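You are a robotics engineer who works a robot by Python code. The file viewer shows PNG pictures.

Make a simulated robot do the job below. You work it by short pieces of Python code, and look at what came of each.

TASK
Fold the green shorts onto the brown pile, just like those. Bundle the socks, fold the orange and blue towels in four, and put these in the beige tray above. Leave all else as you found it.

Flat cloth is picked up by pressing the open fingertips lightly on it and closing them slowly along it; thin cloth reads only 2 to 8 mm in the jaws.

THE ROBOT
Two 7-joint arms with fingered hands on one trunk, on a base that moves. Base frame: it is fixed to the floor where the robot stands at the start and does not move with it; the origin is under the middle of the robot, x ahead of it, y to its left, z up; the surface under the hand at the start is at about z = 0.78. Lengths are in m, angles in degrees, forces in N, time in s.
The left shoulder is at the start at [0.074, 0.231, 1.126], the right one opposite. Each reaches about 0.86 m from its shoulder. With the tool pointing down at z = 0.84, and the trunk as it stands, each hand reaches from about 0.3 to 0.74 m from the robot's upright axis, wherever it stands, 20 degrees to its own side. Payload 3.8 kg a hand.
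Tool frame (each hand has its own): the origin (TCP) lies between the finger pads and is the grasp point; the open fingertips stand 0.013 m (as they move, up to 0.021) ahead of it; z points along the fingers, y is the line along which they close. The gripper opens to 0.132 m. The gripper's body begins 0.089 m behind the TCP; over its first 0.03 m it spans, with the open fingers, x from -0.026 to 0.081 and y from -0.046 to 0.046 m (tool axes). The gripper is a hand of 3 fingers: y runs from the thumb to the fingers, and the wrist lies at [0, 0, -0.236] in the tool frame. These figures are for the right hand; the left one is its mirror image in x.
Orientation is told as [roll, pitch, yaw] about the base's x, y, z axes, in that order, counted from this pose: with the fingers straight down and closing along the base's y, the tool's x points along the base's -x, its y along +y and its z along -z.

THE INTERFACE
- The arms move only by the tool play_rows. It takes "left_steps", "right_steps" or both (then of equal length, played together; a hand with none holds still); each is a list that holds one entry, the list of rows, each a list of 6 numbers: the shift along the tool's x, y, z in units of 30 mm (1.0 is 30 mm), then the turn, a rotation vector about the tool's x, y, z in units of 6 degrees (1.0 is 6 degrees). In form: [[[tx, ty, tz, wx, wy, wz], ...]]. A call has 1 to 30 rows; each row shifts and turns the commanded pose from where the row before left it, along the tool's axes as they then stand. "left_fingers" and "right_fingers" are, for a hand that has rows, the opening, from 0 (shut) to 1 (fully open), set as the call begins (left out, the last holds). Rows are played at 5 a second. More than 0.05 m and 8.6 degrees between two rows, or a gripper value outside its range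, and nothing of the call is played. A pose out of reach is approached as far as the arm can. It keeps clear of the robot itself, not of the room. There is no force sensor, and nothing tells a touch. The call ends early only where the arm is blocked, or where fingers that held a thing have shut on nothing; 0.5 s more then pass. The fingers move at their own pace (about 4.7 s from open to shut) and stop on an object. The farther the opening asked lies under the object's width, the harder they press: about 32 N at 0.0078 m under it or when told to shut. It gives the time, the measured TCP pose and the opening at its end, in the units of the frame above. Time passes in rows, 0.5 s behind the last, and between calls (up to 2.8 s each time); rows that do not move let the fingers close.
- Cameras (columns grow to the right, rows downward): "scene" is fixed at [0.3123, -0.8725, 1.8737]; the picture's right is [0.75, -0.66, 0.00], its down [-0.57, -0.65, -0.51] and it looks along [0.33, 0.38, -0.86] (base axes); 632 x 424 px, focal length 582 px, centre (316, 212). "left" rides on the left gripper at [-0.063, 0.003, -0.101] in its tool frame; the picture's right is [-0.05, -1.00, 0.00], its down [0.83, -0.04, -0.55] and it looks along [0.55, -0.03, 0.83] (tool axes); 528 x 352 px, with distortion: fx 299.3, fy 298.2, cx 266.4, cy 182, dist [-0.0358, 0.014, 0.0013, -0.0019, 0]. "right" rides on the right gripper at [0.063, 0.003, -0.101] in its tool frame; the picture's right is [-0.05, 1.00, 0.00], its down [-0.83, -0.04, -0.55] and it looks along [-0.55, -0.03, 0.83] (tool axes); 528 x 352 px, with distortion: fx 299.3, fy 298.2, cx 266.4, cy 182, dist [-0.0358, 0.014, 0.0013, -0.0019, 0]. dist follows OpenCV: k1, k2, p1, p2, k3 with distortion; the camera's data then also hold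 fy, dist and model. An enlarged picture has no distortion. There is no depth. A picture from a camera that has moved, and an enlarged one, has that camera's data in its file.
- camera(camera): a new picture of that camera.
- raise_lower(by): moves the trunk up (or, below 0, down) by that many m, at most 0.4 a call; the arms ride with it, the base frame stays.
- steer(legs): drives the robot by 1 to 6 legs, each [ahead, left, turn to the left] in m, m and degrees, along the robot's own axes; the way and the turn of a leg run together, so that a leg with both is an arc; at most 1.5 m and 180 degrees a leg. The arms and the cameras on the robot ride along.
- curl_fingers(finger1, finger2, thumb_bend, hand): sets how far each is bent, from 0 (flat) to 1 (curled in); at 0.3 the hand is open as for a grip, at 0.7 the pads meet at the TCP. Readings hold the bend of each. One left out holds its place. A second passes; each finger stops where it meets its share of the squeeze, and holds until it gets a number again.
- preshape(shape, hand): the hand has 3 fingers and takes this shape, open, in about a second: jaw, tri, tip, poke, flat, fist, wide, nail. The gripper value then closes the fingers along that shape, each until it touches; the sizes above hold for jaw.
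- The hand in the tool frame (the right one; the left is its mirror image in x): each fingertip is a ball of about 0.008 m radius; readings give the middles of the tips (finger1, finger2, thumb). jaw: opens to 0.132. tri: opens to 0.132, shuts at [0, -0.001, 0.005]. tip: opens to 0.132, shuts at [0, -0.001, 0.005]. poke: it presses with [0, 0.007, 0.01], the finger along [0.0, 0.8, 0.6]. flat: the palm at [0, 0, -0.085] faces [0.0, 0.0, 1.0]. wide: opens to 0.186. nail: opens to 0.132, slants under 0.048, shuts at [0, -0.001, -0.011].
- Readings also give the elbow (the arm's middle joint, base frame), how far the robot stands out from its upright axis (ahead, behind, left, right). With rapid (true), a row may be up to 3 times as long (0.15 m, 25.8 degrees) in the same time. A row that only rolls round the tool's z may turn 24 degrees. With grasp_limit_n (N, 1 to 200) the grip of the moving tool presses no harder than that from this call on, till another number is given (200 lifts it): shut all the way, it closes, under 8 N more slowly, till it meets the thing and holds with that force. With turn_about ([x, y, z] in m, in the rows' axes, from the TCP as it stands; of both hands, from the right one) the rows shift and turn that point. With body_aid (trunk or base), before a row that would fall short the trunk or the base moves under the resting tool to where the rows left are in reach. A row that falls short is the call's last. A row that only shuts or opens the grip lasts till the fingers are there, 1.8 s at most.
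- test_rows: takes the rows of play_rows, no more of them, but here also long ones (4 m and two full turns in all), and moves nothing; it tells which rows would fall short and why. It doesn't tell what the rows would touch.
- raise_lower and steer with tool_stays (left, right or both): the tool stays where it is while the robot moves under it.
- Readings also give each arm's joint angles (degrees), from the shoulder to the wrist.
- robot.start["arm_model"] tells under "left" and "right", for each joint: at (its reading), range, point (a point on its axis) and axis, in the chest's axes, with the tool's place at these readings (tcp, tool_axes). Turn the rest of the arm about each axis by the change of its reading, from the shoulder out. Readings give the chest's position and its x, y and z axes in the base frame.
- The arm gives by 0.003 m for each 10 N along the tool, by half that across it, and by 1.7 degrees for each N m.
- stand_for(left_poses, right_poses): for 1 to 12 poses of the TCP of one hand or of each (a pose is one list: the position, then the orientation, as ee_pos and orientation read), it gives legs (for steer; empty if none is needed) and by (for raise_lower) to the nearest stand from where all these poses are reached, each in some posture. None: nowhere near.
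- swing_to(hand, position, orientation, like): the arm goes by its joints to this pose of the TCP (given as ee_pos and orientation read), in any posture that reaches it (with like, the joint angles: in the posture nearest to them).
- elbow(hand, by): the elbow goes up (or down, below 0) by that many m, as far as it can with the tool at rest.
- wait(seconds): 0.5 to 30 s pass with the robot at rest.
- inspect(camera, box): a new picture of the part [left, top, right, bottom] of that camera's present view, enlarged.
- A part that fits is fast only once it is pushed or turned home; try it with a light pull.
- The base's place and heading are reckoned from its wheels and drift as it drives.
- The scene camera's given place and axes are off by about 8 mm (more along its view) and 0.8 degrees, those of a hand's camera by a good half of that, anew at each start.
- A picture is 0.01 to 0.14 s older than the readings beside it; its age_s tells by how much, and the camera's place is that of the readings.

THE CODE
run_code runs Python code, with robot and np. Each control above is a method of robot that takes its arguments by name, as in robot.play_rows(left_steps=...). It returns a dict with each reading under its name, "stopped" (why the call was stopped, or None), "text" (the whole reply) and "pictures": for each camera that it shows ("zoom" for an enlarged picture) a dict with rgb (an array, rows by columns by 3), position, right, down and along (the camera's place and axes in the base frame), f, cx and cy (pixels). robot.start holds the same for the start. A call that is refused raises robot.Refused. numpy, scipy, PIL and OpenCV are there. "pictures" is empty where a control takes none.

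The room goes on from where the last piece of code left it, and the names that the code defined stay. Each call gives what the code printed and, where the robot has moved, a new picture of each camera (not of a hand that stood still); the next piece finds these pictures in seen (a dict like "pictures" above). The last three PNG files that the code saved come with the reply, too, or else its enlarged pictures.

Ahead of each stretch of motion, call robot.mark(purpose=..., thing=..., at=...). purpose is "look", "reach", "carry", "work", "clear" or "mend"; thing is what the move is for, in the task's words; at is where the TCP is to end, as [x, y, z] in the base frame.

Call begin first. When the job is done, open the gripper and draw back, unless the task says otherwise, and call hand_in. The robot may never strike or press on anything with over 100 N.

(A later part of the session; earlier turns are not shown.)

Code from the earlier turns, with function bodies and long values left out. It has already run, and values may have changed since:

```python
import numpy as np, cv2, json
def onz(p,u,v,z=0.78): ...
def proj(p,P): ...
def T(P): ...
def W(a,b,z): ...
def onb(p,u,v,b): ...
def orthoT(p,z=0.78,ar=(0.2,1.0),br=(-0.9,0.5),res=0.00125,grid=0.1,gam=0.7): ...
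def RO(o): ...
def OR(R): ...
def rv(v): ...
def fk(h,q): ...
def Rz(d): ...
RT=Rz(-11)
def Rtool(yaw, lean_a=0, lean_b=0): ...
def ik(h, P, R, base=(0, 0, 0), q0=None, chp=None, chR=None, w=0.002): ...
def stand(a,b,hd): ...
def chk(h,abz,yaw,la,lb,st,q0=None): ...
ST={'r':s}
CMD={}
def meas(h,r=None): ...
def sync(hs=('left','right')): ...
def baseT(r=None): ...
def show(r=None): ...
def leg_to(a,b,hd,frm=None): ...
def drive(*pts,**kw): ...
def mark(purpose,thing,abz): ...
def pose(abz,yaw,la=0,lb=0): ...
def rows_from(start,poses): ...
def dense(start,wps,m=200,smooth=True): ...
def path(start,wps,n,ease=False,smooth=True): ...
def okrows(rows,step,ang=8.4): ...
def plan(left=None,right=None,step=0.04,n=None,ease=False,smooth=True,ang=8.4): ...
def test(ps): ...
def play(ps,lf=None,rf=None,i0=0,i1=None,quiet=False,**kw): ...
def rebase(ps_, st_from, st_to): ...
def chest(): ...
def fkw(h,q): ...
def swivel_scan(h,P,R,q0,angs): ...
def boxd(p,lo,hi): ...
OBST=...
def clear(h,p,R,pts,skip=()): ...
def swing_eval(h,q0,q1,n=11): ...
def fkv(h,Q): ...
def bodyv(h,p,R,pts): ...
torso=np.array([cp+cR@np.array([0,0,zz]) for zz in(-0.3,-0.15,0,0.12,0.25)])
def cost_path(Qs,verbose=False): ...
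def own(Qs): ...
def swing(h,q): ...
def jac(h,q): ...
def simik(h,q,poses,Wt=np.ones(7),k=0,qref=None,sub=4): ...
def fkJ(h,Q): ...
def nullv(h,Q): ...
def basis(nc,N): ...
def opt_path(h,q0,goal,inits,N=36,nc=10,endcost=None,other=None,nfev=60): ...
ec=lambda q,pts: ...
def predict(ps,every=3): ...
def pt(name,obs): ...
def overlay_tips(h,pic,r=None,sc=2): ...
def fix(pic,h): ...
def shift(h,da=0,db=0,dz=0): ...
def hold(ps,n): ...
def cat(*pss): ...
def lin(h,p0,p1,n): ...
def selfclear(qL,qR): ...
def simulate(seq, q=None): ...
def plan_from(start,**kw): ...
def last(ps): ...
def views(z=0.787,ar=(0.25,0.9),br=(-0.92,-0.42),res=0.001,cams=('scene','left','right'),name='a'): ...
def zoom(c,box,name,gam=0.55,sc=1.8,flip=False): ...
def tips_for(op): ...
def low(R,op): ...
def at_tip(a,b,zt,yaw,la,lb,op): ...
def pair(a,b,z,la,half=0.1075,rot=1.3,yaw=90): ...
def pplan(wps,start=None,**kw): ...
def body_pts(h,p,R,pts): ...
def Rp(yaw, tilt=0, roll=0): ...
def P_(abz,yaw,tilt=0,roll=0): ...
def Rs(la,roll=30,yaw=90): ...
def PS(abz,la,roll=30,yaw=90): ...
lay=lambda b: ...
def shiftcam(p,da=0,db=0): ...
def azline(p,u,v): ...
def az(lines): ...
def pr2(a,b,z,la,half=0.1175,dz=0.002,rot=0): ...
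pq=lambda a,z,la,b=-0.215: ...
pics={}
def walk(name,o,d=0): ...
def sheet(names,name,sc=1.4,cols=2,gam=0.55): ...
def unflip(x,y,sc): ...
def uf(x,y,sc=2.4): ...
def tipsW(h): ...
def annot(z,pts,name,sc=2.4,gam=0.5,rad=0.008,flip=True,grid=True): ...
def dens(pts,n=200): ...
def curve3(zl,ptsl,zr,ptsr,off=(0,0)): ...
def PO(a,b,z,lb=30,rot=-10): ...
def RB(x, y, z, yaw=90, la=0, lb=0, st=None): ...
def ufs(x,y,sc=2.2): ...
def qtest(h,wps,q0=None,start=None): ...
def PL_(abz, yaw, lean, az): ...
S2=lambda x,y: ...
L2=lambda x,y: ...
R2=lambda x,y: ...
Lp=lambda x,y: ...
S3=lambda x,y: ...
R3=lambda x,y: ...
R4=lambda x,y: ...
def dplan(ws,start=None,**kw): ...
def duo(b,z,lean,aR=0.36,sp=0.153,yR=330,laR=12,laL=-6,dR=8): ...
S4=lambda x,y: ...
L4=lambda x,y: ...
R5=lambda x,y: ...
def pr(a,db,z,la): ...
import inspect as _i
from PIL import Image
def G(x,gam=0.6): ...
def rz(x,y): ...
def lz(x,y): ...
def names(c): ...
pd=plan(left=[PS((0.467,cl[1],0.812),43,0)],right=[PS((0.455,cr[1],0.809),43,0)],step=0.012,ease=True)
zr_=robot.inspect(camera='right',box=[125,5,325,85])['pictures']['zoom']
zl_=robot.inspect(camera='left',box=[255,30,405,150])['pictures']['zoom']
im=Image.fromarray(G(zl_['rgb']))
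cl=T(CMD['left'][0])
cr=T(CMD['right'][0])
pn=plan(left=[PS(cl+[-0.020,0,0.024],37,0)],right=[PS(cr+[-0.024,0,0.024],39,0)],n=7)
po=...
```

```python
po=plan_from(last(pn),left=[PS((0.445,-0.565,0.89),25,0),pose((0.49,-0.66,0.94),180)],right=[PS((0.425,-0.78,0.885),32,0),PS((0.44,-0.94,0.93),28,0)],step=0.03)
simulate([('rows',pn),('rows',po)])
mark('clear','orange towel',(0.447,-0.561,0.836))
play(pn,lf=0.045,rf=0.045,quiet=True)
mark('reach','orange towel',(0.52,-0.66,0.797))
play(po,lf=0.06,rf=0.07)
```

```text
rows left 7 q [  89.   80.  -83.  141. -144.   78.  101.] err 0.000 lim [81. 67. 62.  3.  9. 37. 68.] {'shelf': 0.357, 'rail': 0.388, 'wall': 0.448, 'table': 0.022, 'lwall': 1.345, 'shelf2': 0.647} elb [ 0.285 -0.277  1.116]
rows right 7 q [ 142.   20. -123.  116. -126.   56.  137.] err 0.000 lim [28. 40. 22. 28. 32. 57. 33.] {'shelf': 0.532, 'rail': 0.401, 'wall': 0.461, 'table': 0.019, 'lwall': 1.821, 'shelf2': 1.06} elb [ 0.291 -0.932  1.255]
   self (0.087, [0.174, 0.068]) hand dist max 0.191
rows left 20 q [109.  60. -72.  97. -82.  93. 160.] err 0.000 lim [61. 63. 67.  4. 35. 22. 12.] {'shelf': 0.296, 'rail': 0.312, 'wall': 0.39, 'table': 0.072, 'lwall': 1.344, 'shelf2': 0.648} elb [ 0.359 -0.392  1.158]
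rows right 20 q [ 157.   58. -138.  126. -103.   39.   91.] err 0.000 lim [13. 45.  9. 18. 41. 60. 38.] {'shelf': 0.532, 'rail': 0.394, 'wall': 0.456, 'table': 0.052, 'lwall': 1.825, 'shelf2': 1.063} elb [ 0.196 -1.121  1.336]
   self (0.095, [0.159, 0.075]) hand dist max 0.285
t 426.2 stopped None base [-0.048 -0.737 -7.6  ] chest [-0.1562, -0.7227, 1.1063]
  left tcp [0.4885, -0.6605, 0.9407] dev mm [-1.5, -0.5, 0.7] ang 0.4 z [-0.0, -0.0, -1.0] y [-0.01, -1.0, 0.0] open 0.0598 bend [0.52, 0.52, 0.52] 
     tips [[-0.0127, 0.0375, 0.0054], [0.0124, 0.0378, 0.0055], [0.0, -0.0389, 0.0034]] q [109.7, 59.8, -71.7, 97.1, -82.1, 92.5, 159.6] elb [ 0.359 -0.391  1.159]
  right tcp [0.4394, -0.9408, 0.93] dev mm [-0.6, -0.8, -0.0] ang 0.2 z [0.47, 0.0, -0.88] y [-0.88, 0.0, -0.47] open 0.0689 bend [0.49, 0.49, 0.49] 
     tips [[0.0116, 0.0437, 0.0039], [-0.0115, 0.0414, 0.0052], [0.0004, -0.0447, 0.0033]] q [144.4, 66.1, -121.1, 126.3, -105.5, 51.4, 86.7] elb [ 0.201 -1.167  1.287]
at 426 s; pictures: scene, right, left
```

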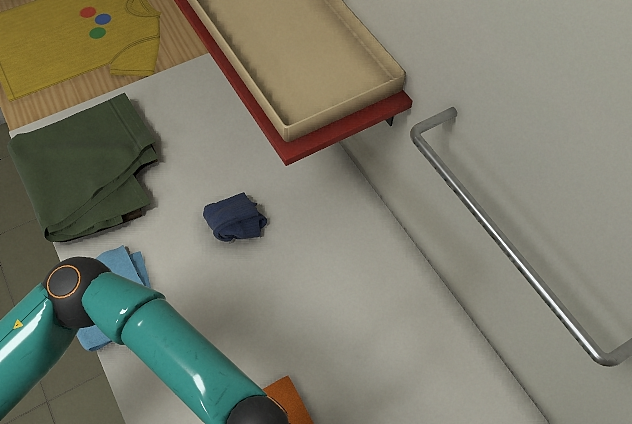

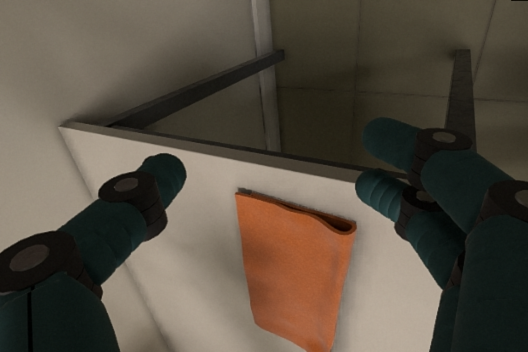

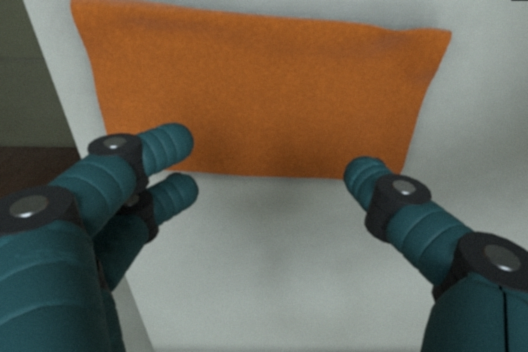

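```python
z_=robot.inspect(camera='right',box=[225,175,370,255])['pictures']['zoom']
im=Image.fromarray(G(z_['rgb'])); im.resize((1300,int(1300*im.height/im.width)),Image.LANCZOS).save('zr.png')
PL=fix(seen['left'],'left'); PR=fix(seen['right'],'right')
for nm,(u,v,z) in dict(nr=(71,3,0.803),nl=(452,31,0.805),fl=(402,179,0.787),fr=(112,170,0.787),fm=(270,177,0.787),nm=(262,16,0.80),lm=(424,100,0.789),rm=(95,80,0.789)).items():
    print(nm,T(onz(PL,u,v,z)))
for nm,(u,v,z) in dict(fr=(236,193,0.787),nr=(356,228,0.79),fl=(255,322,0.787)).items():
    print('R',nm,T(onz(PR,u,v,z)))
views(z=0.789,ar=(0.35,0.7),br=(-0.86,-0.46),res=0.0007,cams=('left','right'),name='a')
```

```text
nr [ 0.44  -0.799  0.803]
nl [ 0.444 -0.531  0.805]
fl [ 0.583 -0.52   0.787]
fr [ 0.586 -0.812  0.787]
fm [ 0.587 -0.654  0.787]
nm [ 0.443 -0.667  0.8  ]
lm [ 0.5   -0.526  0.789]
rm [ 0.496 -0.804  0.789]
R fr [ 0.568 -0.798  0.787]
R nr [ 0.426 -0.8    0.79 ]
R fl [ 0.566 -0.529  0.787]
at 426 s; pictures: zr.png, a.png
```

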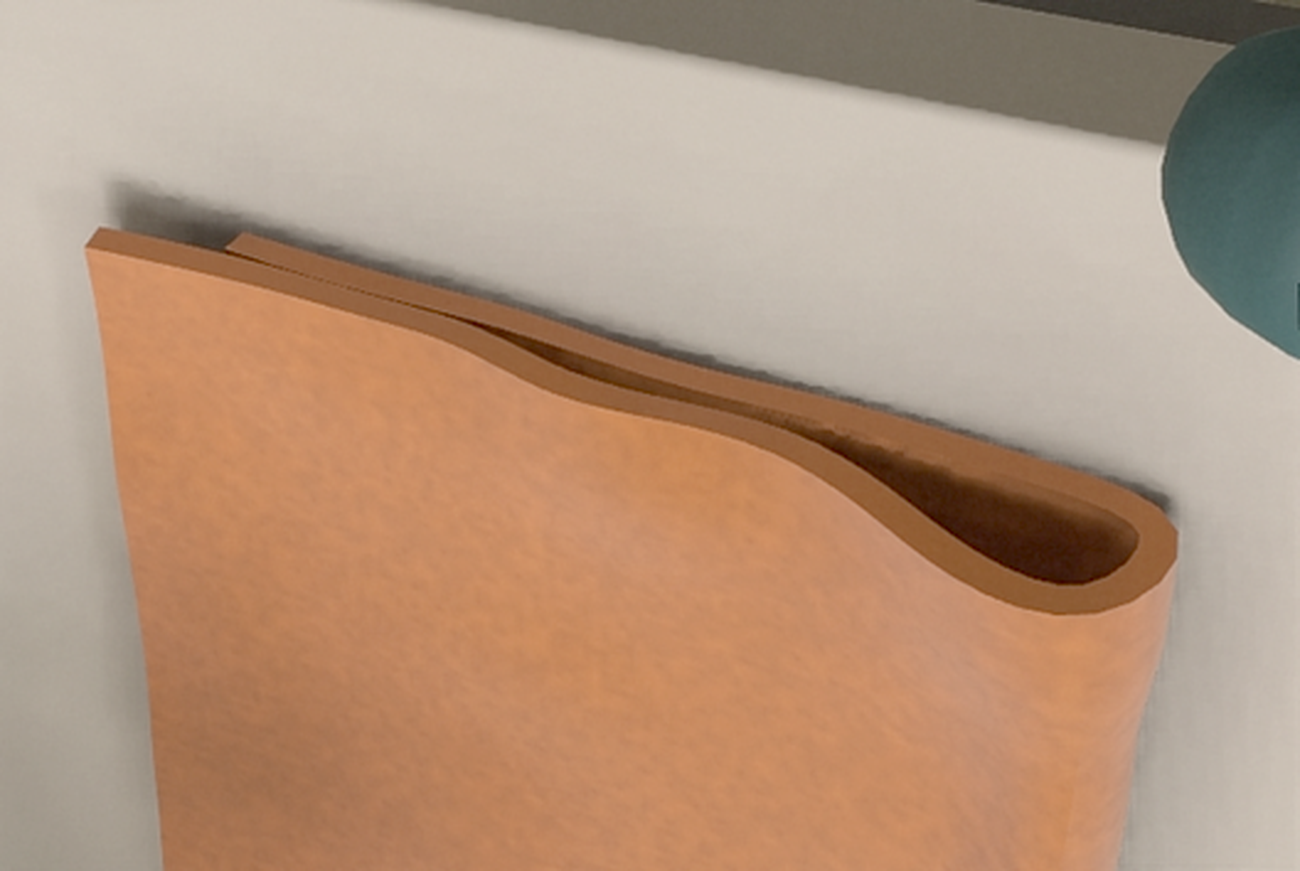

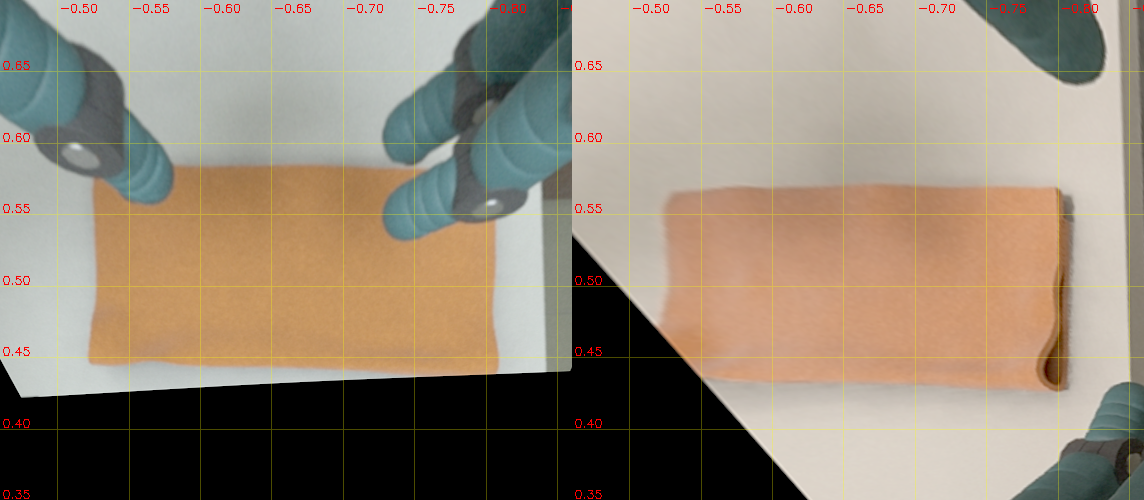

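```python
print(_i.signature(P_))
pa=plan(left=[P_((0.503,-0.665,0.86),180,-1,0),P_((0.503,-0.665,0.797),180,-1,0)],step=0.025,ease=True)
print(len(pa['left']),np.round(RT.T@pa['left'][-1][1],3))
simulate([('rows',pa)])
mark('reach','orange towel',(0.503,-0.665,0.797))
play(pa,quiet=True)
play(hold(pa,12),lf=0.0)
```

```text
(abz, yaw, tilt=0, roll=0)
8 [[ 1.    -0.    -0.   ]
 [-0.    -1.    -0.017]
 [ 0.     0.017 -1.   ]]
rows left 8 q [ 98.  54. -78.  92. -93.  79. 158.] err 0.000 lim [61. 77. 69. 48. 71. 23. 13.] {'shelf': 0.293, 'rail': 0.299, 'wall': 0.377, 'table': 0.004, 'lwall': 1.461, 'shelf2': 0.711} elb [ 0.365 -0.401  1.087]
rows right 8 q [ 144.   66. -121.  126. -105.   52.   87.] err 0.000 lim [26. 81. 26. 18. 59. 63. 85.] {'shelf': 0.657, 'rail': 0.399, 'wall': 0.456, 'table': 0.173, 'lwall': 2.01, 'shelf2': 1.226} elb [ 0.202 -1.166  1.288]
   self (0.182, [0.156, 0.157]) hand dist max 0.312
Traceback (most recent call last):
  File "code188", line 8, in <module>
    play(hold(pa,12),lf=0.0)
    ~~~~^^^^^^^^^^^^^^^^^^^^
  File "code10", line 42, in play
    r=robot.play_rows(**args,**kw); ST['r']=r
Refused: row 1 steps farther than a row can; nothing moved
at 428 s; pictures: scene, left
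```

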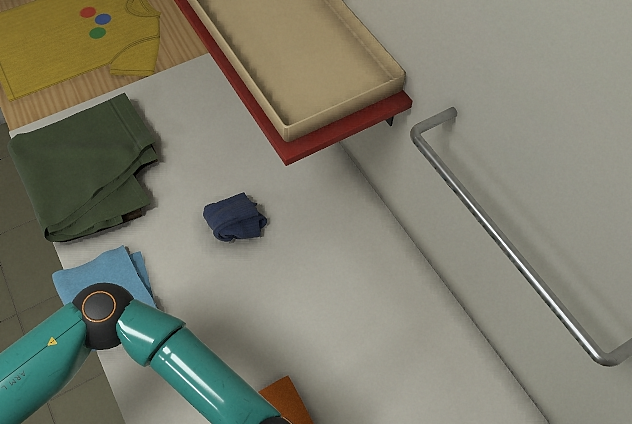

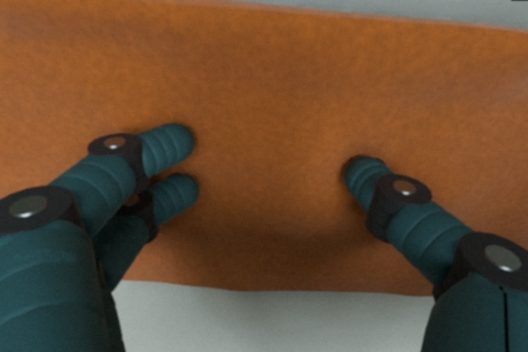

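```python
show()
def stay(n,*hs): return {h:[CMD[h]]*n for h in hs}
mark('work','orange towel',(0.503,-0.665,0.797))
play(stay(12,'left'),lf=0.0)
```

```text
t 428.1 stopped None base [-0.048 -0.737 -7.6  ] chest [-0.1567, -0.7228, 1.1066]
  left tcp [0.5023, -0.6661, 0.8002] dev mm [-0.7, -1.1, 3.2] ang 0.4 z [0.01, -0.02, -1.0] y [0.0, -1.0, 0.02] open 0.0602 bend [0.52, 0.52, 0.52] 
     tips [[-0.0127, 0.0375, 0.0054], [0.0124, 0.0378, 0.0055], [0.0, -0.0389, 0.0034]] q [97.2, 54.0, -76.8, 92.7, -93.8, 79.7, 158.2] elb [ 0.365 -0.401  1.086]
  right tcp [0.439, -0.9408, 0.9303] dev mm [-1.0, -0.8, 0.3] ang 0.2 z [0.47, 0.0, -0.88] y [-0.88, 0.0, -0.47] open 0.0689 bend [0.49, 0.49, 0.49] 
     tips [[0.0116, 0.0437, 0.0039], [-0.0115, 0.0414, 0.0052], [0.0004, -0.0447, 0.0033]] q [144.4, 66.0, -121.1, 126.2, -105.6, 51.5, 86.8] elb [ 0.201 -1.167  1.288]
t 434.5 stopped None base [-0.048 -0.737 -7.6  ] chest [-0.1564, -0.7229, 1.1064]
  left tcp [0.5028, -0.6664, 0.8009] dev mm [-0.2, -1.4, 3.9] ang 0.4 z [0.01, -0.02, -1.0] y [0.0, -1.0, 0.02] open 0.0046 bend [0.72, 0.72, 0.64] 
     tips [[-0.0125, 0.0029, 0.0058], [0.0119, 0.0017, 0.0052], [-0.0003, -0.0176, 0.0049]] q [97.3, 54.0, -76.8, 92.7, -93.8, 79.7, 158.2] elb [ 0.365 -0.401  1.087]
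  right tcp [0.4391, -0.9408, 0.9302] dev mm [-0.9, -0.8, 0.2] ang 0.2 z [0.47, 0.0, -0.88] y [-0.88, 0.0, -0.47] open 0.0689 bend [0.49, 0.49, 0.49] 
     tips [[0.0116, 0.0437, 0.0039], [-0.0115, 0.0414, 0.0052], [0.0004, -0.0447, 0.0033]] q [144.4, 66.0, -121.1, 126.3, -105.5, 51.5, 86.8] elb [ 0.201 -1.167  1.287]
at 435 s; pictures: scene, left
```

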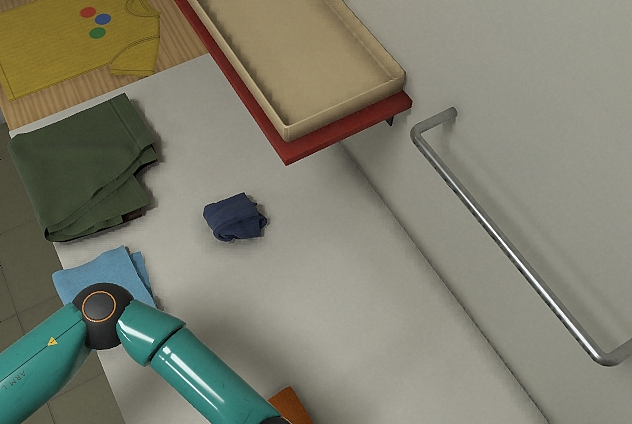

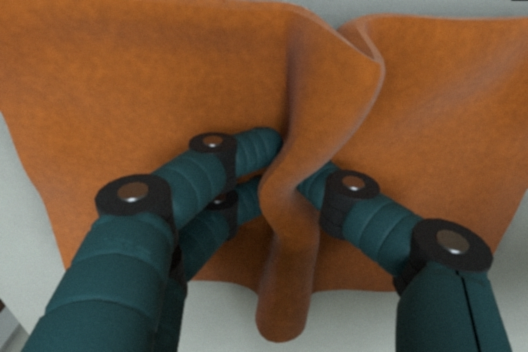

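```python
pb=plan(left=[P_((0.503,-0.665,0.96),180,0,0)],step=0.022,ease=True)
print(len(pb['left']))
mark('work','orange towel',(0.503,-0.665,0.96))
play(pb)
rr=robot.camera(camera='right')['pictures']['right']
Image.fromarray(G(rr['rgb'])).resize((1056,704),Image.LANCZOS).save('r.png')
```

```text
10
t 437.0 stopped None base [-0.048 -0.737 -7.6  ] chest [-0.1558, -0.723, 1.1059]
  left tcp [0.5025, -0.6656, 0.9609] dev mm [-0.5, -0.6, 0.9] ang 0.2 z [0.0, 0.0, -1.0] y [-0.0, -1.0, 0.0] open 0.0046 bend [0.72, 0.72, 0.64] 
     tips [[-0.0125, 0.0029, 0.0058], [0.0113, 0.0026, 0.0043], [-0.0003, -0.0176, 0.0049]] q [111.9, 57.9, -71.0, 92.1, -81.2, 95.2, 157.4] elb [ 0.362 -0.403  1.166]
  right tcp [0.4395, -0.9409, 0.93] dev mm [-0.5, -0.9, -0.0] ang 0.2 z [0.47, 0.0, -0.88] y [-0.88, 0.0, -0.47] open 0.0689 bend [0.49, 0.49, 0.49] 
     tips [[0.0116, 0.0437, 0.0039], [-0.0115, 0.0414, 0.0052], [0.0004, -0.0447, 0.0033]] q [144.5, 66.0, -121.1, 126.3, -105.5, 51.5, 86.8] elb [ 0.201 -1.167  1.287]
at 437 s; pictures: scene, left, r.png
```

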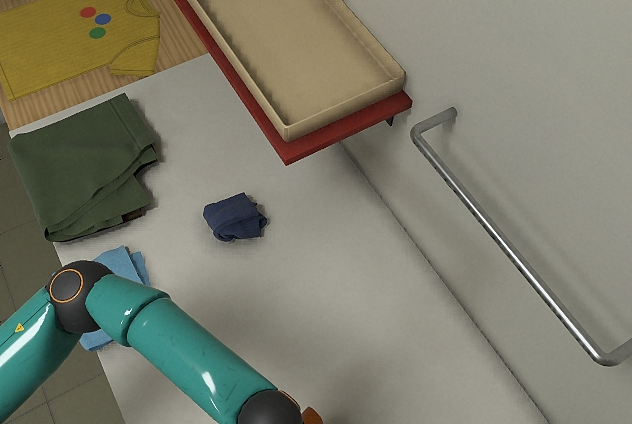

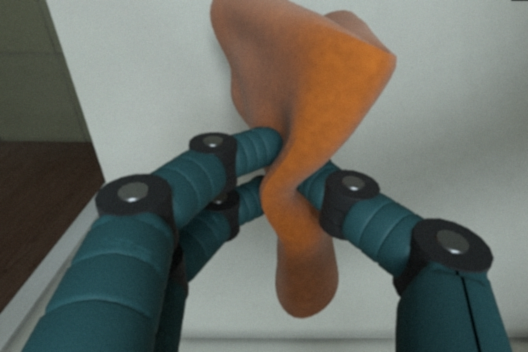

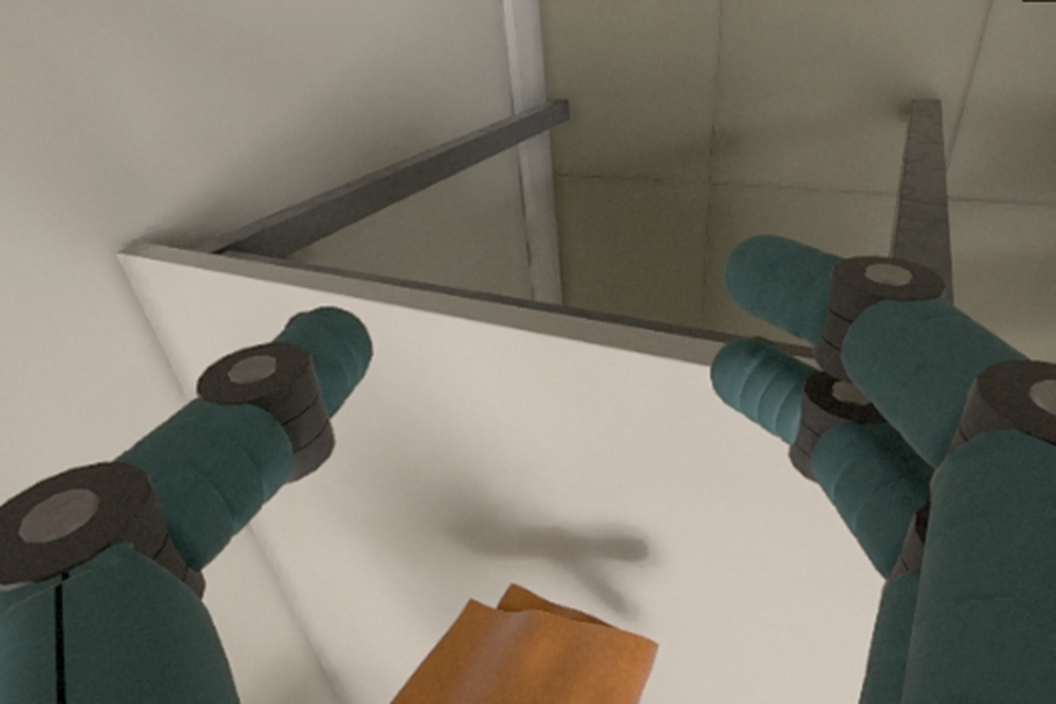

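```python
r_=ST['r']; print([k for k in r_.keys()]); print(r_['text'][:2500])
print(OBST); print(type(torso), getattr(torso,'shape',None), (np.round(torso,3) if np.size(torso)<60 else ''))
print(type(pics), (list(pics.keys()) if isinstance(pics,dict) else len(pics)))
print(robot.start['text'][:1800] if 'text' in robot.start else list(robot.start))
```

```text
['stopped', 'text', 'time_s', 'left_ee_pos', 'left_orientation', 'left_opening', 'left_shape', 'left_bend', 'left_fingertips', 'left_joint angles', 'left_elbow', 'right_ee_pos', 'right_orientation', 'right_opening', 'right_shape', 'right_bend', 'right_fingertips', 'right_joint angles', 'right_elbow', "left joints allow a turn about the tool's z of", 'trunk travel left (down, up)', 'robot x, y, heading', 'stands out', 'chest position', 'chest axes', 'pictures']
time_s: 437.0
left_ee_pos: [0.3663, -0.7493, 0.9609]
left_orientation: [0.0, 0.0, 168.8]
left_opening: 0.0046
left_shape: jaw
left_bend: [0.72, 0.72, 0.64]
left_fingertips: [[-0.0125, 0.0029, 0.0058], [0.0113, 0.0026, 0.0043], [-0.0003, -0.0176, 0.0049]]
left_joint angles: [111.9, 57.9, -71.0, 92.1, -81.2, 95.2, 157.4]
left_elbow: [0.2788, -0.4648, 1.1661]
right_ee_pos: [0.2519, -1.0075, 0.93]
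right_orientation: [-28.1, -0.1, 78.9]
right_opening: 0.0689
right_shape: jaw
right_bend: [0.49, 0.49, 0.49]
right_fingertips: [[0.0116, 0.0437, 0.0039], [-0.0115, 0.0414, 0.0052], [0.0004, -0.0447, 0.0033]]
right_joint angles: [144.5, 66.0, -121.1, 126.3, -105.5, 51.5, 86.8]
right_elbow: [-0.025, -1.1841, 1.2869]
left joints allow a turn about the tool's z of: [330.0, -10.0]
trunk travel left (down, up): [-0.405, 0.076]
robot x, y, heading: [-0.188, -0.7139, -18.6]
stands out: [0.59, 0.28, 0.45, 0.47]
chest position: [-0.1558, -0.723, 1.1059]
chest axes: [[0.8707, -0.2947, -0.3937], [0.3206, 0.9472, 0.0001], [0.3729, -0.1263, 0.9192]]
{'shelf': ((0.698, -0.31, 1.1), (0.95, 0.3, 1.17)), 'rail': ((0.852, -0.81, 1.0), (0.95, -0.4, 1.215)), 'wall': ((0.93, -3, 0), (2, 3, 3)), 'table': ((0.28, -0.83, 0.7), (0.95, 1.5, 0.78)), 'lwall': ((-3, 1.12, 0), (2, 3, 3)), 'shelf2': ((0.68, 0.3, 1.08), (0.95, 1.15, 1.25))}
<class 'numpy.ndarray'> (5, 3) [[-0.118 -0.494  0.828]
 [-0.06  -0.478  0.966]
 [-0.002 -0.461  1.103]
 [ 0.044 -0.448  1.213]
 [ 0.094 -0.434  1.332]]
<class 'dict'> ['seen.scene', 'seen.right', 'seen.left', 's.pictures.scene', 's.pictures.right', 's.pictures.left', 'p', 'P0.scene', 'P0.right', 'P0.left', 'Z0.a', 'Z0.b', 'Z0.c', 'Z0.rail', 'Z0.sh1', 'Z0.left1', 'Z0.left2', 'Z0.tray', 'S', 'Rr', 'L', 'l2', 'P1.scene', 'P1.right', 'P1.left', 'z', 'P2.scene', 'P2.right', 'P2.left', 'PL1', 'P3.scene', 'P3.right', 'P3.left', 'z2', 'P4.scene', 'P4.right', 'P4.left', 'pl', 'P5.scene', 'P5.right', 'P5.left', 'P6.scene', 'P6.right', 'P6.left', 'Pn.scene', 'Pn.right', 'Pn.left', 'P7.scene', 'P7.right', 'P7.left', 'P8.scene', 'P8.left', 'P8.right', 'za', 'zb', 'zc', 'P9.scene', 'P9.left', 'P9.right', 'sa', 'rb', 'zs', 'l1z', 'lp', 'R1', 'R0p', 'zt', 'Q1.scene', 'Q1.right', 'Q1.left',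 'zr1', 'Q2.scene', 'Q2.right', 'Q2.left', 'zR', 'zL', 'zz', 'p3', 'zR2', 'start.pictures.scene', 'start.pictures.right', 'start.pictures.left']
time_s: 0.0
left_ee_pos: [0.3677, -0.042, 1.2138]
left_orientation: [0.0, 0.0, -0.3]
left_opening: 0.1319
left_shape: jaw
left_bend: [0.3, 0.3, 0.3]
left_fingertips: [[-0.0118, 0.0735, 0.0057], [0.0122, 0.0743, 0.0051], [-0.0001, -0.0753, 0.0037]]
left_joint angles: [157.5, 38.9, -80.2, 79.0, -46.0, 104.1, -9.8]
left_elbow: [0.299, 0.2341, 1.3579]
right_ee_pos: [0.2975, -0.3846, 1.2938]
right_orientation: [0.2, 0.0, 0.1]
right_opening: 0.1319
right_shape: jaw
right_bend: [0.3, 0.3, 0.3]
right_fingertips: [[0.0118, 0.0736, 0.0055], [-0.012, 0.0738, 0.005], [-0.0001, -0.0753, 0.0042]]
right_joint angles: [169.3, 10.9, 85.4, 88.2, 35.4, 115.2, 8.0]
right_elbow: [0.244, -0.1308, 1.3827]
trunk travel left (down, up): [-0.402, 0.08]
robot x, y, heading: [0.0004, 0.0029, 0.1]
stands out: [0.46, 0.28, 0.3, 0.47]
chest position: [0.0329, -0.0, 1.1025]
chest axes: [[0.9164, 0.0, -0.4003], [0.0, 1.0, 0.0], [0.4003, 0.0, 0.9164]]
at 437 s; pictures: none, as the robot has not moved
```

```python
sc0=robot.camera(camera='scene')['pictures']['scene']; SC=fix(sc0,'scene')
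for nm,(u,v,z) in dict(front_right_rim_out=(285,128,1.165),back_right_rim=(405,73,1.165),front_rim_top=(190,0,1.165),floor_back_right=(388,81,1.126),front_right_bottom=(286,142,1.122)).items():
    print(nm,T(onz(SC,u,v,z)))
for P in [(0.62,-0.2,1.33),(0.62,-0.2,1.19),(0.68,-0.2,1.33),(0.86,-0.2,1.3),(0.8,-0.2,1.2)]:
    print(P,np.round(proj(SC,W(*P)),0))
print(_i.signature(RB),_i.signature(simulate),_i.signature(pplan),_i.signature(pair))
stA=(0.06,-0.38,0)
cur=baseT(); print(cur)
def rel(abz,st,yaw,la):  # pose that becomes abz at stand st
    return RB(abz[0]-st[0],abz[1]-st[1],abz[2],yaw,la,0,cur)
pc=plan(left=[RB(0.55,0.13,1.08,145,15,0,cur),rel((0.66,-0.195,1.32),stA,90,58)],step=0.035)
print(len(pc['left']))
simulate([('rows',pc),('ride',stA)])
```

```text
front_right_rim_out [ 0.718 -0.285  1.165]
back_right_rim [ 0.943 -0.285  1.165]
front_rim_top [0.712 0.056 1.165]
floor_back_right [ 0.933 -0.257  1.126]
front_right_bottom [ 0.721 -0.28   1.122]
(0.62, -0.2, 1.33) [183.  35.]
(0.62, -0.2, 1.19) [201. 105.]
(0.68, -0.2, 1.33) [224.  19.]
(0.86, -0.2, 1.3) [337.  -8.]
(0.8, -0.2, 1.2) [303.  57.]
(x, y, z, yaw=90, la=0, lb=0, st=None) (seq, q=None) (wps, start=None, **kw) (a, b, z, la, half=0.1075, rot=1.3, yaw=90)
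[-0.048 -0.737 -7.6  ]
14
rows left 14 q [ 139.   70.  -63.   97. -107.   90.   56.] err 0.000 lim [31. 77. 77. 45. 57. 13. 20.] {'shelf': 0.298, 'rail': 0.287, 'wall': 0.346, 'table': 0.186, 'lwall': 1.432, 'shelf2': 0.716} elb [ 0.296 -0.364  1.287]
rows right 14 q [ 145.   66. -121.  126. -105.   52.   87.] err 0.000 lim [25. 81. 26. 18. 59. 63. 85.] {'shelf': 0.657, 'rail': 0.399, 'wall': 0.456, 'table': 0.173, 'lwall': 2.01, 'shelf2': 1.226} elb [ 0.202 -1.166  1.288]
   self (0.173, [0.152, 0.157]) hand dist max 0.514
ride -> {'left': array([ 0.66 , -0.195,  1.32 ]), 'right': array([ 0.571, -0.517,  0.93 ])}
at 438 s; pictures: none, as the robot has not moved
```

```python
pc=plan(left=[RB(0.54,0.13,1.08,145,15,0,cur),rel((0.64,-0.19,1.32),stA,90,55)],step=0.033,ease=True)
print(len(pc['left']))
lay=dict(left=[PS((0.79,-0.19,1.325),62,0),PS((0.86,-0.19,1.285),62,0),PS((0.84,-0.19,1.235),53,0),PS((0.785,-0.19,1.178),38,0)])
pl2=plan_from({'left':PS((0.64,-0.19,1.32),55,0)},step=0.025,**lay)
simulate([('rows',pc),('ride',stA),('rows',pl2)]); test(pc)
```

```text
18
rows left 18 q [ 139.   71.  -61.   97. -104.   94.   55.] err 0.000 lim [31. 76. 76. 43. 60. 12. 17.] {'shelf': 0.297, 'rail': 0.301, 'wall': 0.365, 'table': 0.175, 'lwall': 1.429, 'shelf2': 0.715} elb [ 0.292 -0.361  1.289]
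rows right 18 q [ 145.   66. -121.  126. -105.   52.   87.] err 0.000 lim [25. 81. 26. 18. 59. 63. 85.] {'shelf': 0.657, 'rail': 0.399, 'wall': 0.456, 'table': 0.173, 'lwall': 2.01, 'shelf2': 1.226} elb [ 0.202 -1.166  1.288]
   self (0.172, [0.153, 0.157]) hand dist max 0.514
ride -> {'left': array([ 0.64, -0.19,  1.32]), 'right': array([ 0.571, -0.517,  0.93 ])}
rows left 18 q [ 127.   54.  -67.   64. -104.   85.   38.] err 0.000 lim [ 32.  72.  80.  50.  48.  23. 119.] {'shelf': -0.005, 'rail': 0.198, 'wall': 0.058, 'table': 0.316, 'lwall': 1.037, 'shelf2': 0.37} elb [ 0.42  -0.032  1.237]
rows right 18 q [ 145.   66. -121.  126. -105.   52.   87.] err 0.000 lim [25. 81. 26. 18. 59. 63. 85.] {'shelf': 0.237, 'rail': 0.247, 'wall': 0.325, 'table': 0.137, 'lwall': 1.594, 'shelf2': 0.792} elb [ 0.365 -0.773  1.288]
   self (0.327, [0.134, 0.157]) hand dist max 0.568
18 rows: every row is in reach
left fingertips at the last pose, as now bent (base frame): [[0.428, -0.709, 1.315], [0.42, -0.732, 1.316], [0.434, -0.724, 1.333]]
at 438 s; pictures: scene
```

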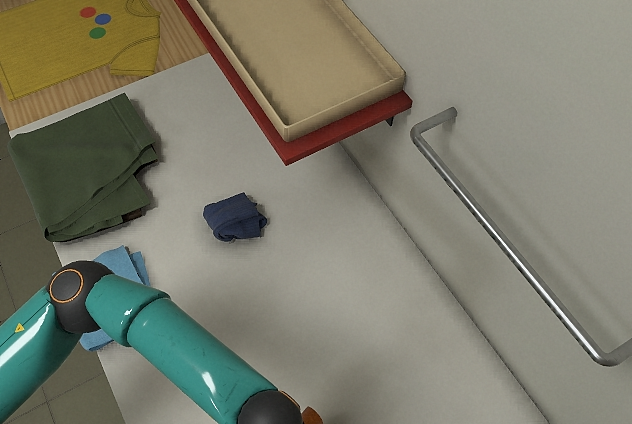

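```python
PRr=fix(rr,'right')
print('leg foot',T(onz(PRr,463,50,0.0)),'strut foot',T(onz(PRr,283,55,0.0)))
print(T(PRr['position']))
import dis; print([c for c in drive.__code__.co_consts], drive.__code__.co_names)
```

```text
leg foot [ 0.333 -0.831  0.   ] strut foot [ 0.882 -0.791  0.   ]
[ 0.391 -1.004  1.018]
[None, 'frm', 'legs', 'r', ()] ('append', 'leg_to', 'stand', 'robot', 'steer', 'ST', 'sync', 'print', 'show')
at 438 s; pictures: none, as the robot has not moved
```

```python
mark('carry','orange towel',(0.785,-0.19,1.18))
play(pc,quiet=True)
drive((-0.02,-0.50,-2.5),stA)
```

```text
[[0.0073882141578007435, 0.23830928478393223, 5.100000000000001], [0.07736931332675698, 0.12172629005911718, 2.5]]
t 447.0 stopped None base [ 0.063 -0.379  0.4  ] chest [0.0206, -0.3904, 1.1063]
  left tcp [0.6403, -0.1903, 1.3204] dev mm [0.0, 0.0, 0.0] ang 0.0 z [0.82, 0.0, -0.58] y [-0.58, -0.0, -0.82] open 0.0046 bend [0.72, 0.73, 0.64] 
     tips [[-0.0125, 0.0019, 0.0042], [0.012, 0.0012, 0.0035], [0.0005, -0.0185, 0.0045]] q [138.3, 70.6, -59.7, 97.1, -104.1, 94.8, 55.1] elb [0.351 0.036 1.287]
  right tcp [0.5729, -0.5169, 0.9299] dev mm [0.0, 0.0, 0.0] ang 0.0 z [0.47, 0.06, -0.88] y [-0.87, -0.12, -0.47] open 0.0689 bend [0.49, 0.49, 0.49] 
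     tips [[0.0116, 0.0437, 0.0039], [-0.0115, 0.0414, 0.0052], [0.0004, -0.0447, 0.0033]] q [144.4, 66.0, -121.1, 126.3, -105.5, 51.5, 86.8] elb [ 0.367 -0.773  1.287]
at 447 s; pictures: scene, right, left
```

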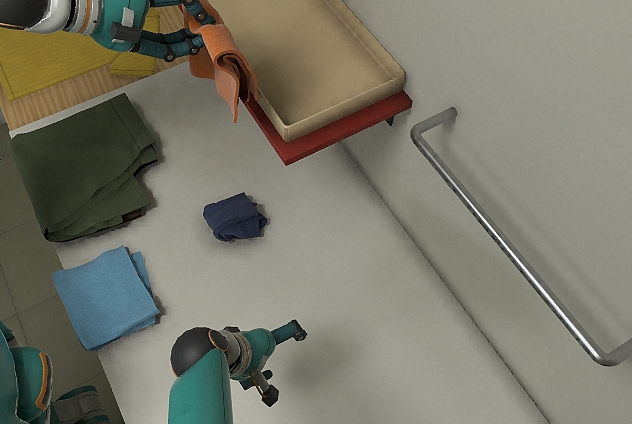

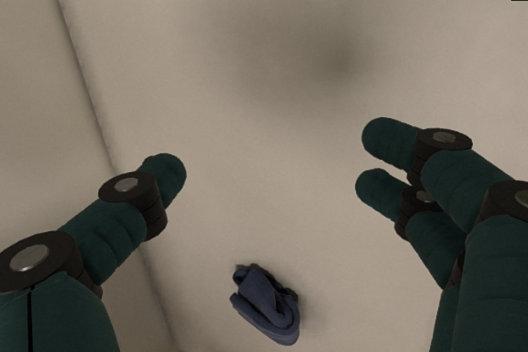

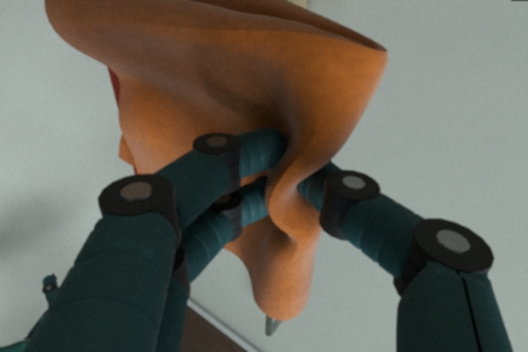

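```python
zs_=robot.inspect(camera='scene',box=[150,0,300,135])['pictures']['zoom']
ZS=fix(zs_,'scene')
print(zs_['rgb'].shape)
im=Image.fromarray(G(zs_['rgb'],0.7)); im.resize((1200,int(1200*im.height/im.width)),Image.LANCZOS).save('zs.png')
SC=fix(seen['scene'],'scene')
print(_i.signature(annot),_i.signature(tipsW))
for h in ('left','right'):
    print(h,[np.round(proj(SC,p),1).tolist() for p in tipsW(h)])
z2_=robot.inspect(camera='scene',box=[240,305,320,415])['pictures']['zoom']; Z2=fix(z2_,'scene')
a_=G(z2_['rgb'],0.7).copy()
import cv2
for p in tipsW('right'):
    u,v=proj(Z2,p); cv2.circle(a_,(int(u),int(v)),4,(255,0,0),-1)
Image.fromarray(a_).save('z2.png')
```

```text
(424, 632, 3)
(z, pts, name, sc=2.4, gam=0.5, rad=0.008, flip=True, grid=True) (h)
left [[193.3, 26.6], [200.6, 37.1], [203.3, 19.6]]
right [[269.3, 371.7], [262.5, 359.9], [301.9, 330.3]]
at 450 s; pictures: zs.png, z2.png
```

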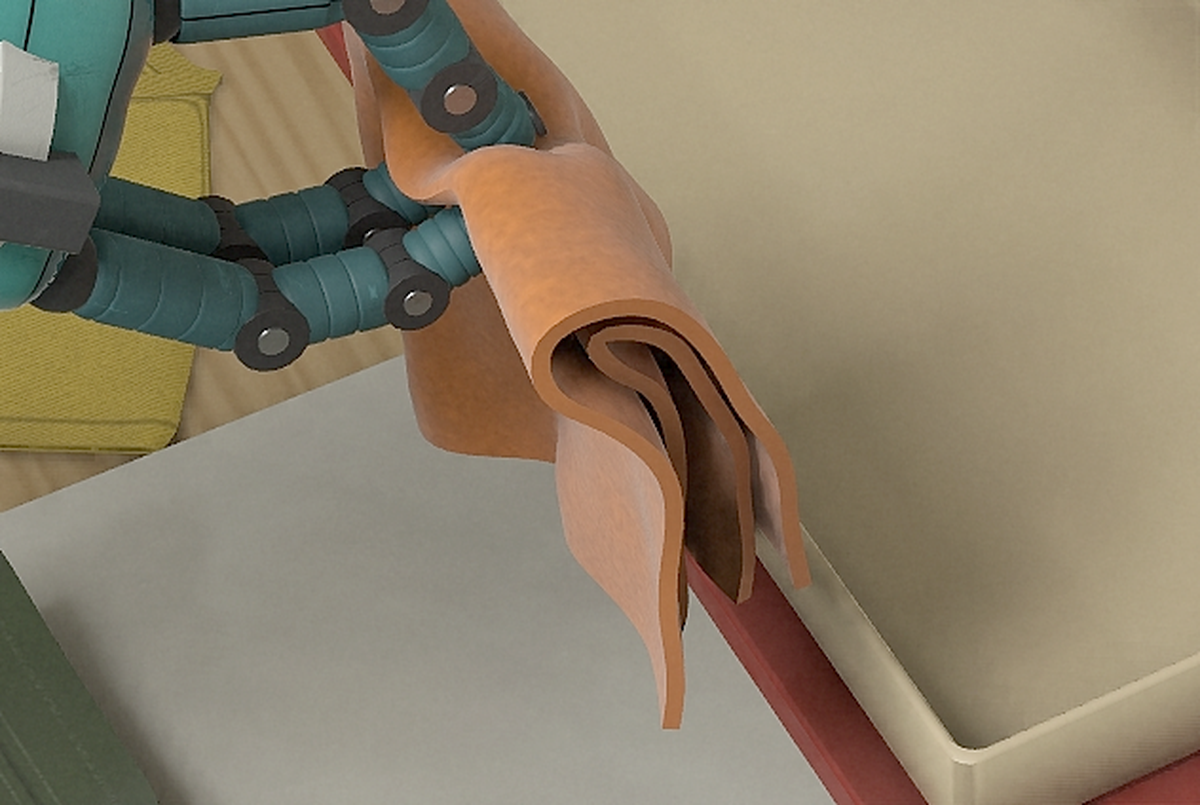

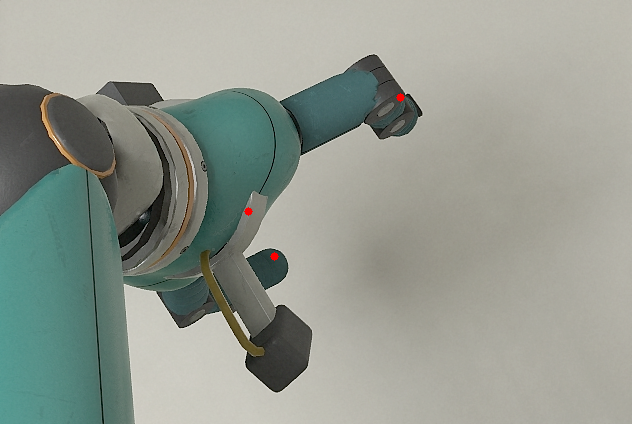

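```python
s_=1200/632
def zz_(x,y): return x/s_,y/s_
outer=[(672,728),(668,650),(668,560),(675,500),(660,462),(610,428),(560,405),(540,375),(550,338),(590,312),(640,305),(690,325),(735,400),(775,445),(792,510),(800,588)]
for bb in (-0.255,-0.265):
    Pp=np.array([T(onb(ZS,*zz_(*p),bb)) for p in outer]); d=np.r_[0,np.cumsum(np.linalg.norm(np.diff(Pp,axis=0),axis=1))]
    print(bb); print(np.c_[Pp[:,[0,2]],d].round(3))
    print('inner top end',T(onb(ZS,*zz_(742,602),bb)),'inner bottom end',T(onb(ZS,*zz_(682,630),bb)))
for bb in (-0.12,-0.13): print('left lower corner',T(onb(ZS,*zz_(432,445),bb)))
print([ (np.round(np.array(proj(ZS,p))*s_)).tolist() for p in tipsW('left')])
PL=fix(seen['left'],'left')
```

```text
-0.255
[[0.654 1.187 0.   ]
 [0.656 1.216 0.028]
 [0.66  1.246 0.059]
 [0.665 1.264 0.078]
 [0.663 1.278 0.091]
 [0.652 1.294 0.111]
 [0.642 1.307 0.127]
 [0.639 1.317 0.138]
 [0.643 1.327 0.148]
 [0.653 1.329 0.158]
 [0.664 1.326 0.171]
 [0.675 1.314 0.186]
 [0.683 1.287 0.215]
 [0.691 1.268 0.235]
 [0.693 1.245 0.259]
 [0.693 1.217 0.286]]
inner top end [ 0.677 -0.255  1.221] inner bottom end [ 0.661 -0.255  1.22 ]
-0.265
[[0.65  1.2   0.   ]
 [0.653 1.228 0.028]
 [0.657 1.257 0.058]
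 [0.661 1.275 0.076]
 [0.659 1.289 0.09 ]
 [0.649 1.305 0.109]
 [0.639 1.317 0.125]
 [0.636 1.328 0.136]
 [0.639 1.337 0.145]
 [0.649 1.339 0.156]
 [0.661 1.336 0.167]
 [0.671 1.325 0.183]
 [0.679 1.298 0.211]
 [0.687 1.279 0.231]
 [0.689 1.256 0.254]
 [0.689 1.229 0.281]]
inner top end [ 0.674 -0.265  1.233] inner bottom end [ 0.657 -0.265  1.233]
left lower corner [ 0.646 -0.12   1.17 ]
left lower corner [ 0.643 -0.13   1.18 ]
[[411.0, 159.0], [455.0, 221.0], [471.0, 117.0]]
at 450 s; pictures: none, as the robot has not moved
```

```python
pt('left bottom corner',[(ZS,*zz_(432,445)),(PL,48,18)])
pt('right bottom corner',[(ZS,*zz_(672,728)),(PL,119,157)])
pt('crest right end',[(ZS,*zz_(560,330)),(PL,285,318)])
bo=-0.178
ph=plan(left=[PS((0.69,-0.186,1.345),58,0),PS((0.80,bo,1.342),63,0),PS((0.872,bo,1.315),64,0),PS((0.889,bo,1.285),62,0)],step=0.028,ease=True)
pi_=plan_from(last(ph),left=[PS((0.876,bo,1.254),57,0),PS((0.85,bo,1.239),50,0),PS((0.82,bo,1.217),43,0),PS((0.80,bo,1.198),40,0),PS((0.787,bo,1.181),38,0)],step=0.015,ease=True)
print(len(ph['left']),len(pi_['left']))
simulate([('rows',ph),('rows',pi_)]); test(cat(ph,pi_))
```

```text
left bottom corner [0.6357, -0.1442, 1.1928] [0.005 0.005]
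right bottom corner [0.6586, -0.2425, 1.1719] [0.001 0.001]
crest right end [0.6399, -0.2676, 1.3388] [0.002 0.002]
13 14
rows left 13 q [ 132.   43.  -65.   37. -115.   61.   25.] err 0.000 lim [ 31.  66.  82.  35.  48.  21. 119.] {'shelf': 0.081, 'rail': 0.209, 'wall': 0.028, 'table': 0.318, 'lwall': 1.036, 'shelf2': 0.373} elb [ 0.431 -0.094  1.254]
rows right 13 q [ 144.   66. -121.  126. -105.   52.   87.] err 0.000 lim [26. 81. 26. 18. 59. 63. 85.] {'shelf': 0.236, 'rail': 0.246, 'wall': 0.324, 'table': 0.137, 'lwall': 1.595, 'shelf2': 0.792} elb [ 0.367 -0.773  1.287]
   self (0.327, [0.124, 0.157]) hand dist max 0.593
rows left 14 q [ 126.   55.  -64.   63. -105.   85.   36.] err 0.000 lim [ 39.  67.  82.  36.  49.  30. 136.] {'shelf': -0.002, 'rail': 0.206, 'wall': 0.03, 'table': 0.316, 'lwall': 1.096, 'shelf2': 0.367} elb [ 0.42  -0.028  1.234]
rows right 14 q [ 144.   66. -121.  126. -105.   52.   87.] err 0.000 lim [26. 81. 26. 18. 59. 63. 85.] {'shelf': 0.236, 'rail': 0.246, 'wall': 0.324, 'table': 0.137, 'lwall': 1.595, 'shelf2': 0.792} elb [ 0.367 -0.773  1.287]
   self (0.338, [0.125, 0.157]) hand dist max 0.578
27 rows: every row is in reach
left fingertips at the last pose, as now bent (base frame): [[0.742, -0.313, 1.176], [0.738, -0.337, 1.177], [0.755, -0.328, 1.189]]
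at 450 s; pictures: scene
```

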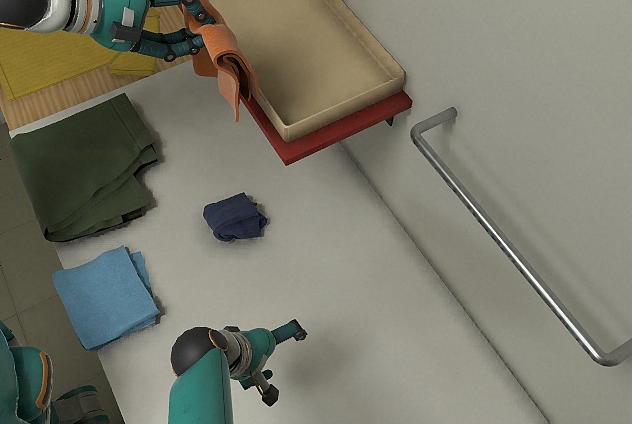

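```python
ph=plan(left=[PS((0.69,-0.186,1.345),58,0),PS((0.79,bo,1.343),62,0),PS((0.86,bo,1.318),62,0),PS((0.879,bo,1.284),60,0)],step=0.028,ease=True)
simulate([('rows',ph)])
play(ph)
zs_=robot.inspect(camera='scene',box=[250,0,430,120])['pictures']['zoom']; ZS=fix(zs_,'scene')
im=Image.fromarray(G(zs_['rgb'],0.7)); im.resize((1200,int(1200*im.height/im.width)),Image.LANCZOS).save('zs.png')
```

```text
rows left 13 q [ 132.   44.  -65.   39. -114.   64.   25.] err 0.000 lim [ 31.  67.  82.  37.  49.  21. 119.] {'shelf': 0.082, 'rail': 0.211, 'wall': 0.038, 'table': 0.318, 'lwall': 1.036, 'shelf2': 0.373} elb [ 0.428 -0.089  1.257]
rows right 13 q [ 144.   66. -121.  126. -105.   52.   87.] err 0.000 lim [26. 81. 26. 18. 59. 63. 85.] {'shelf': 0.236, 'rail': 0.246, 'wall': 0.324, 'table': 0.137, 'lwall': 1.595, 'shelf2': 0.792} elb [ 0.367 -0.773  1.287]
   self (0.327, [0.125, 0.157]) hand dist max 0.590
t 452.6 stopped None base [ 0.063 -0.379  0.4  ] chest [0.0211, -0.3901, 1.1062]
  left tcp [0.8794, -0.1773, 1.2833] dev mm [0.4, 0.7, -0.7] ang 0.2 z [0.87, -0.0, -0.5] y [-0.5, -0.0, -0.87] open 0.0049 bend [0.73, 0.73, 0.64] 
     tips [[-0.0125, 0.0019, 0.0042], [0.012, 0.0012, 0.0035], [0.0005, -0.0185, 0.0045]] q [131.5, 44.7, -63.6, 39.7, -115.3, 64.5, 25.7] elb [ 0.429 -0.087  1.254]
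  right tcp [0.5732, -0.5165, 0.9298] dev mm [0.3, 0.4, -0.1] ang 0.0 z [0.47, 0.06, -0.88] y [-0.87, -0.12, -0.47] open 0.0689 bend [0.49, 0.49, 0.49] 
     tips [[0.0116, 0.0437, 0.0039], [-0.0115, 0.0414, 0.0052], [0.0004, -0.0447, 0.0033]] q [144.4, 66.0, -121.1, 126.3, -105.5, 51.5, 86.8] elb [ 0.367 -0.773  1.287]
at 453 s; pictures: scene, left, zs.png
```

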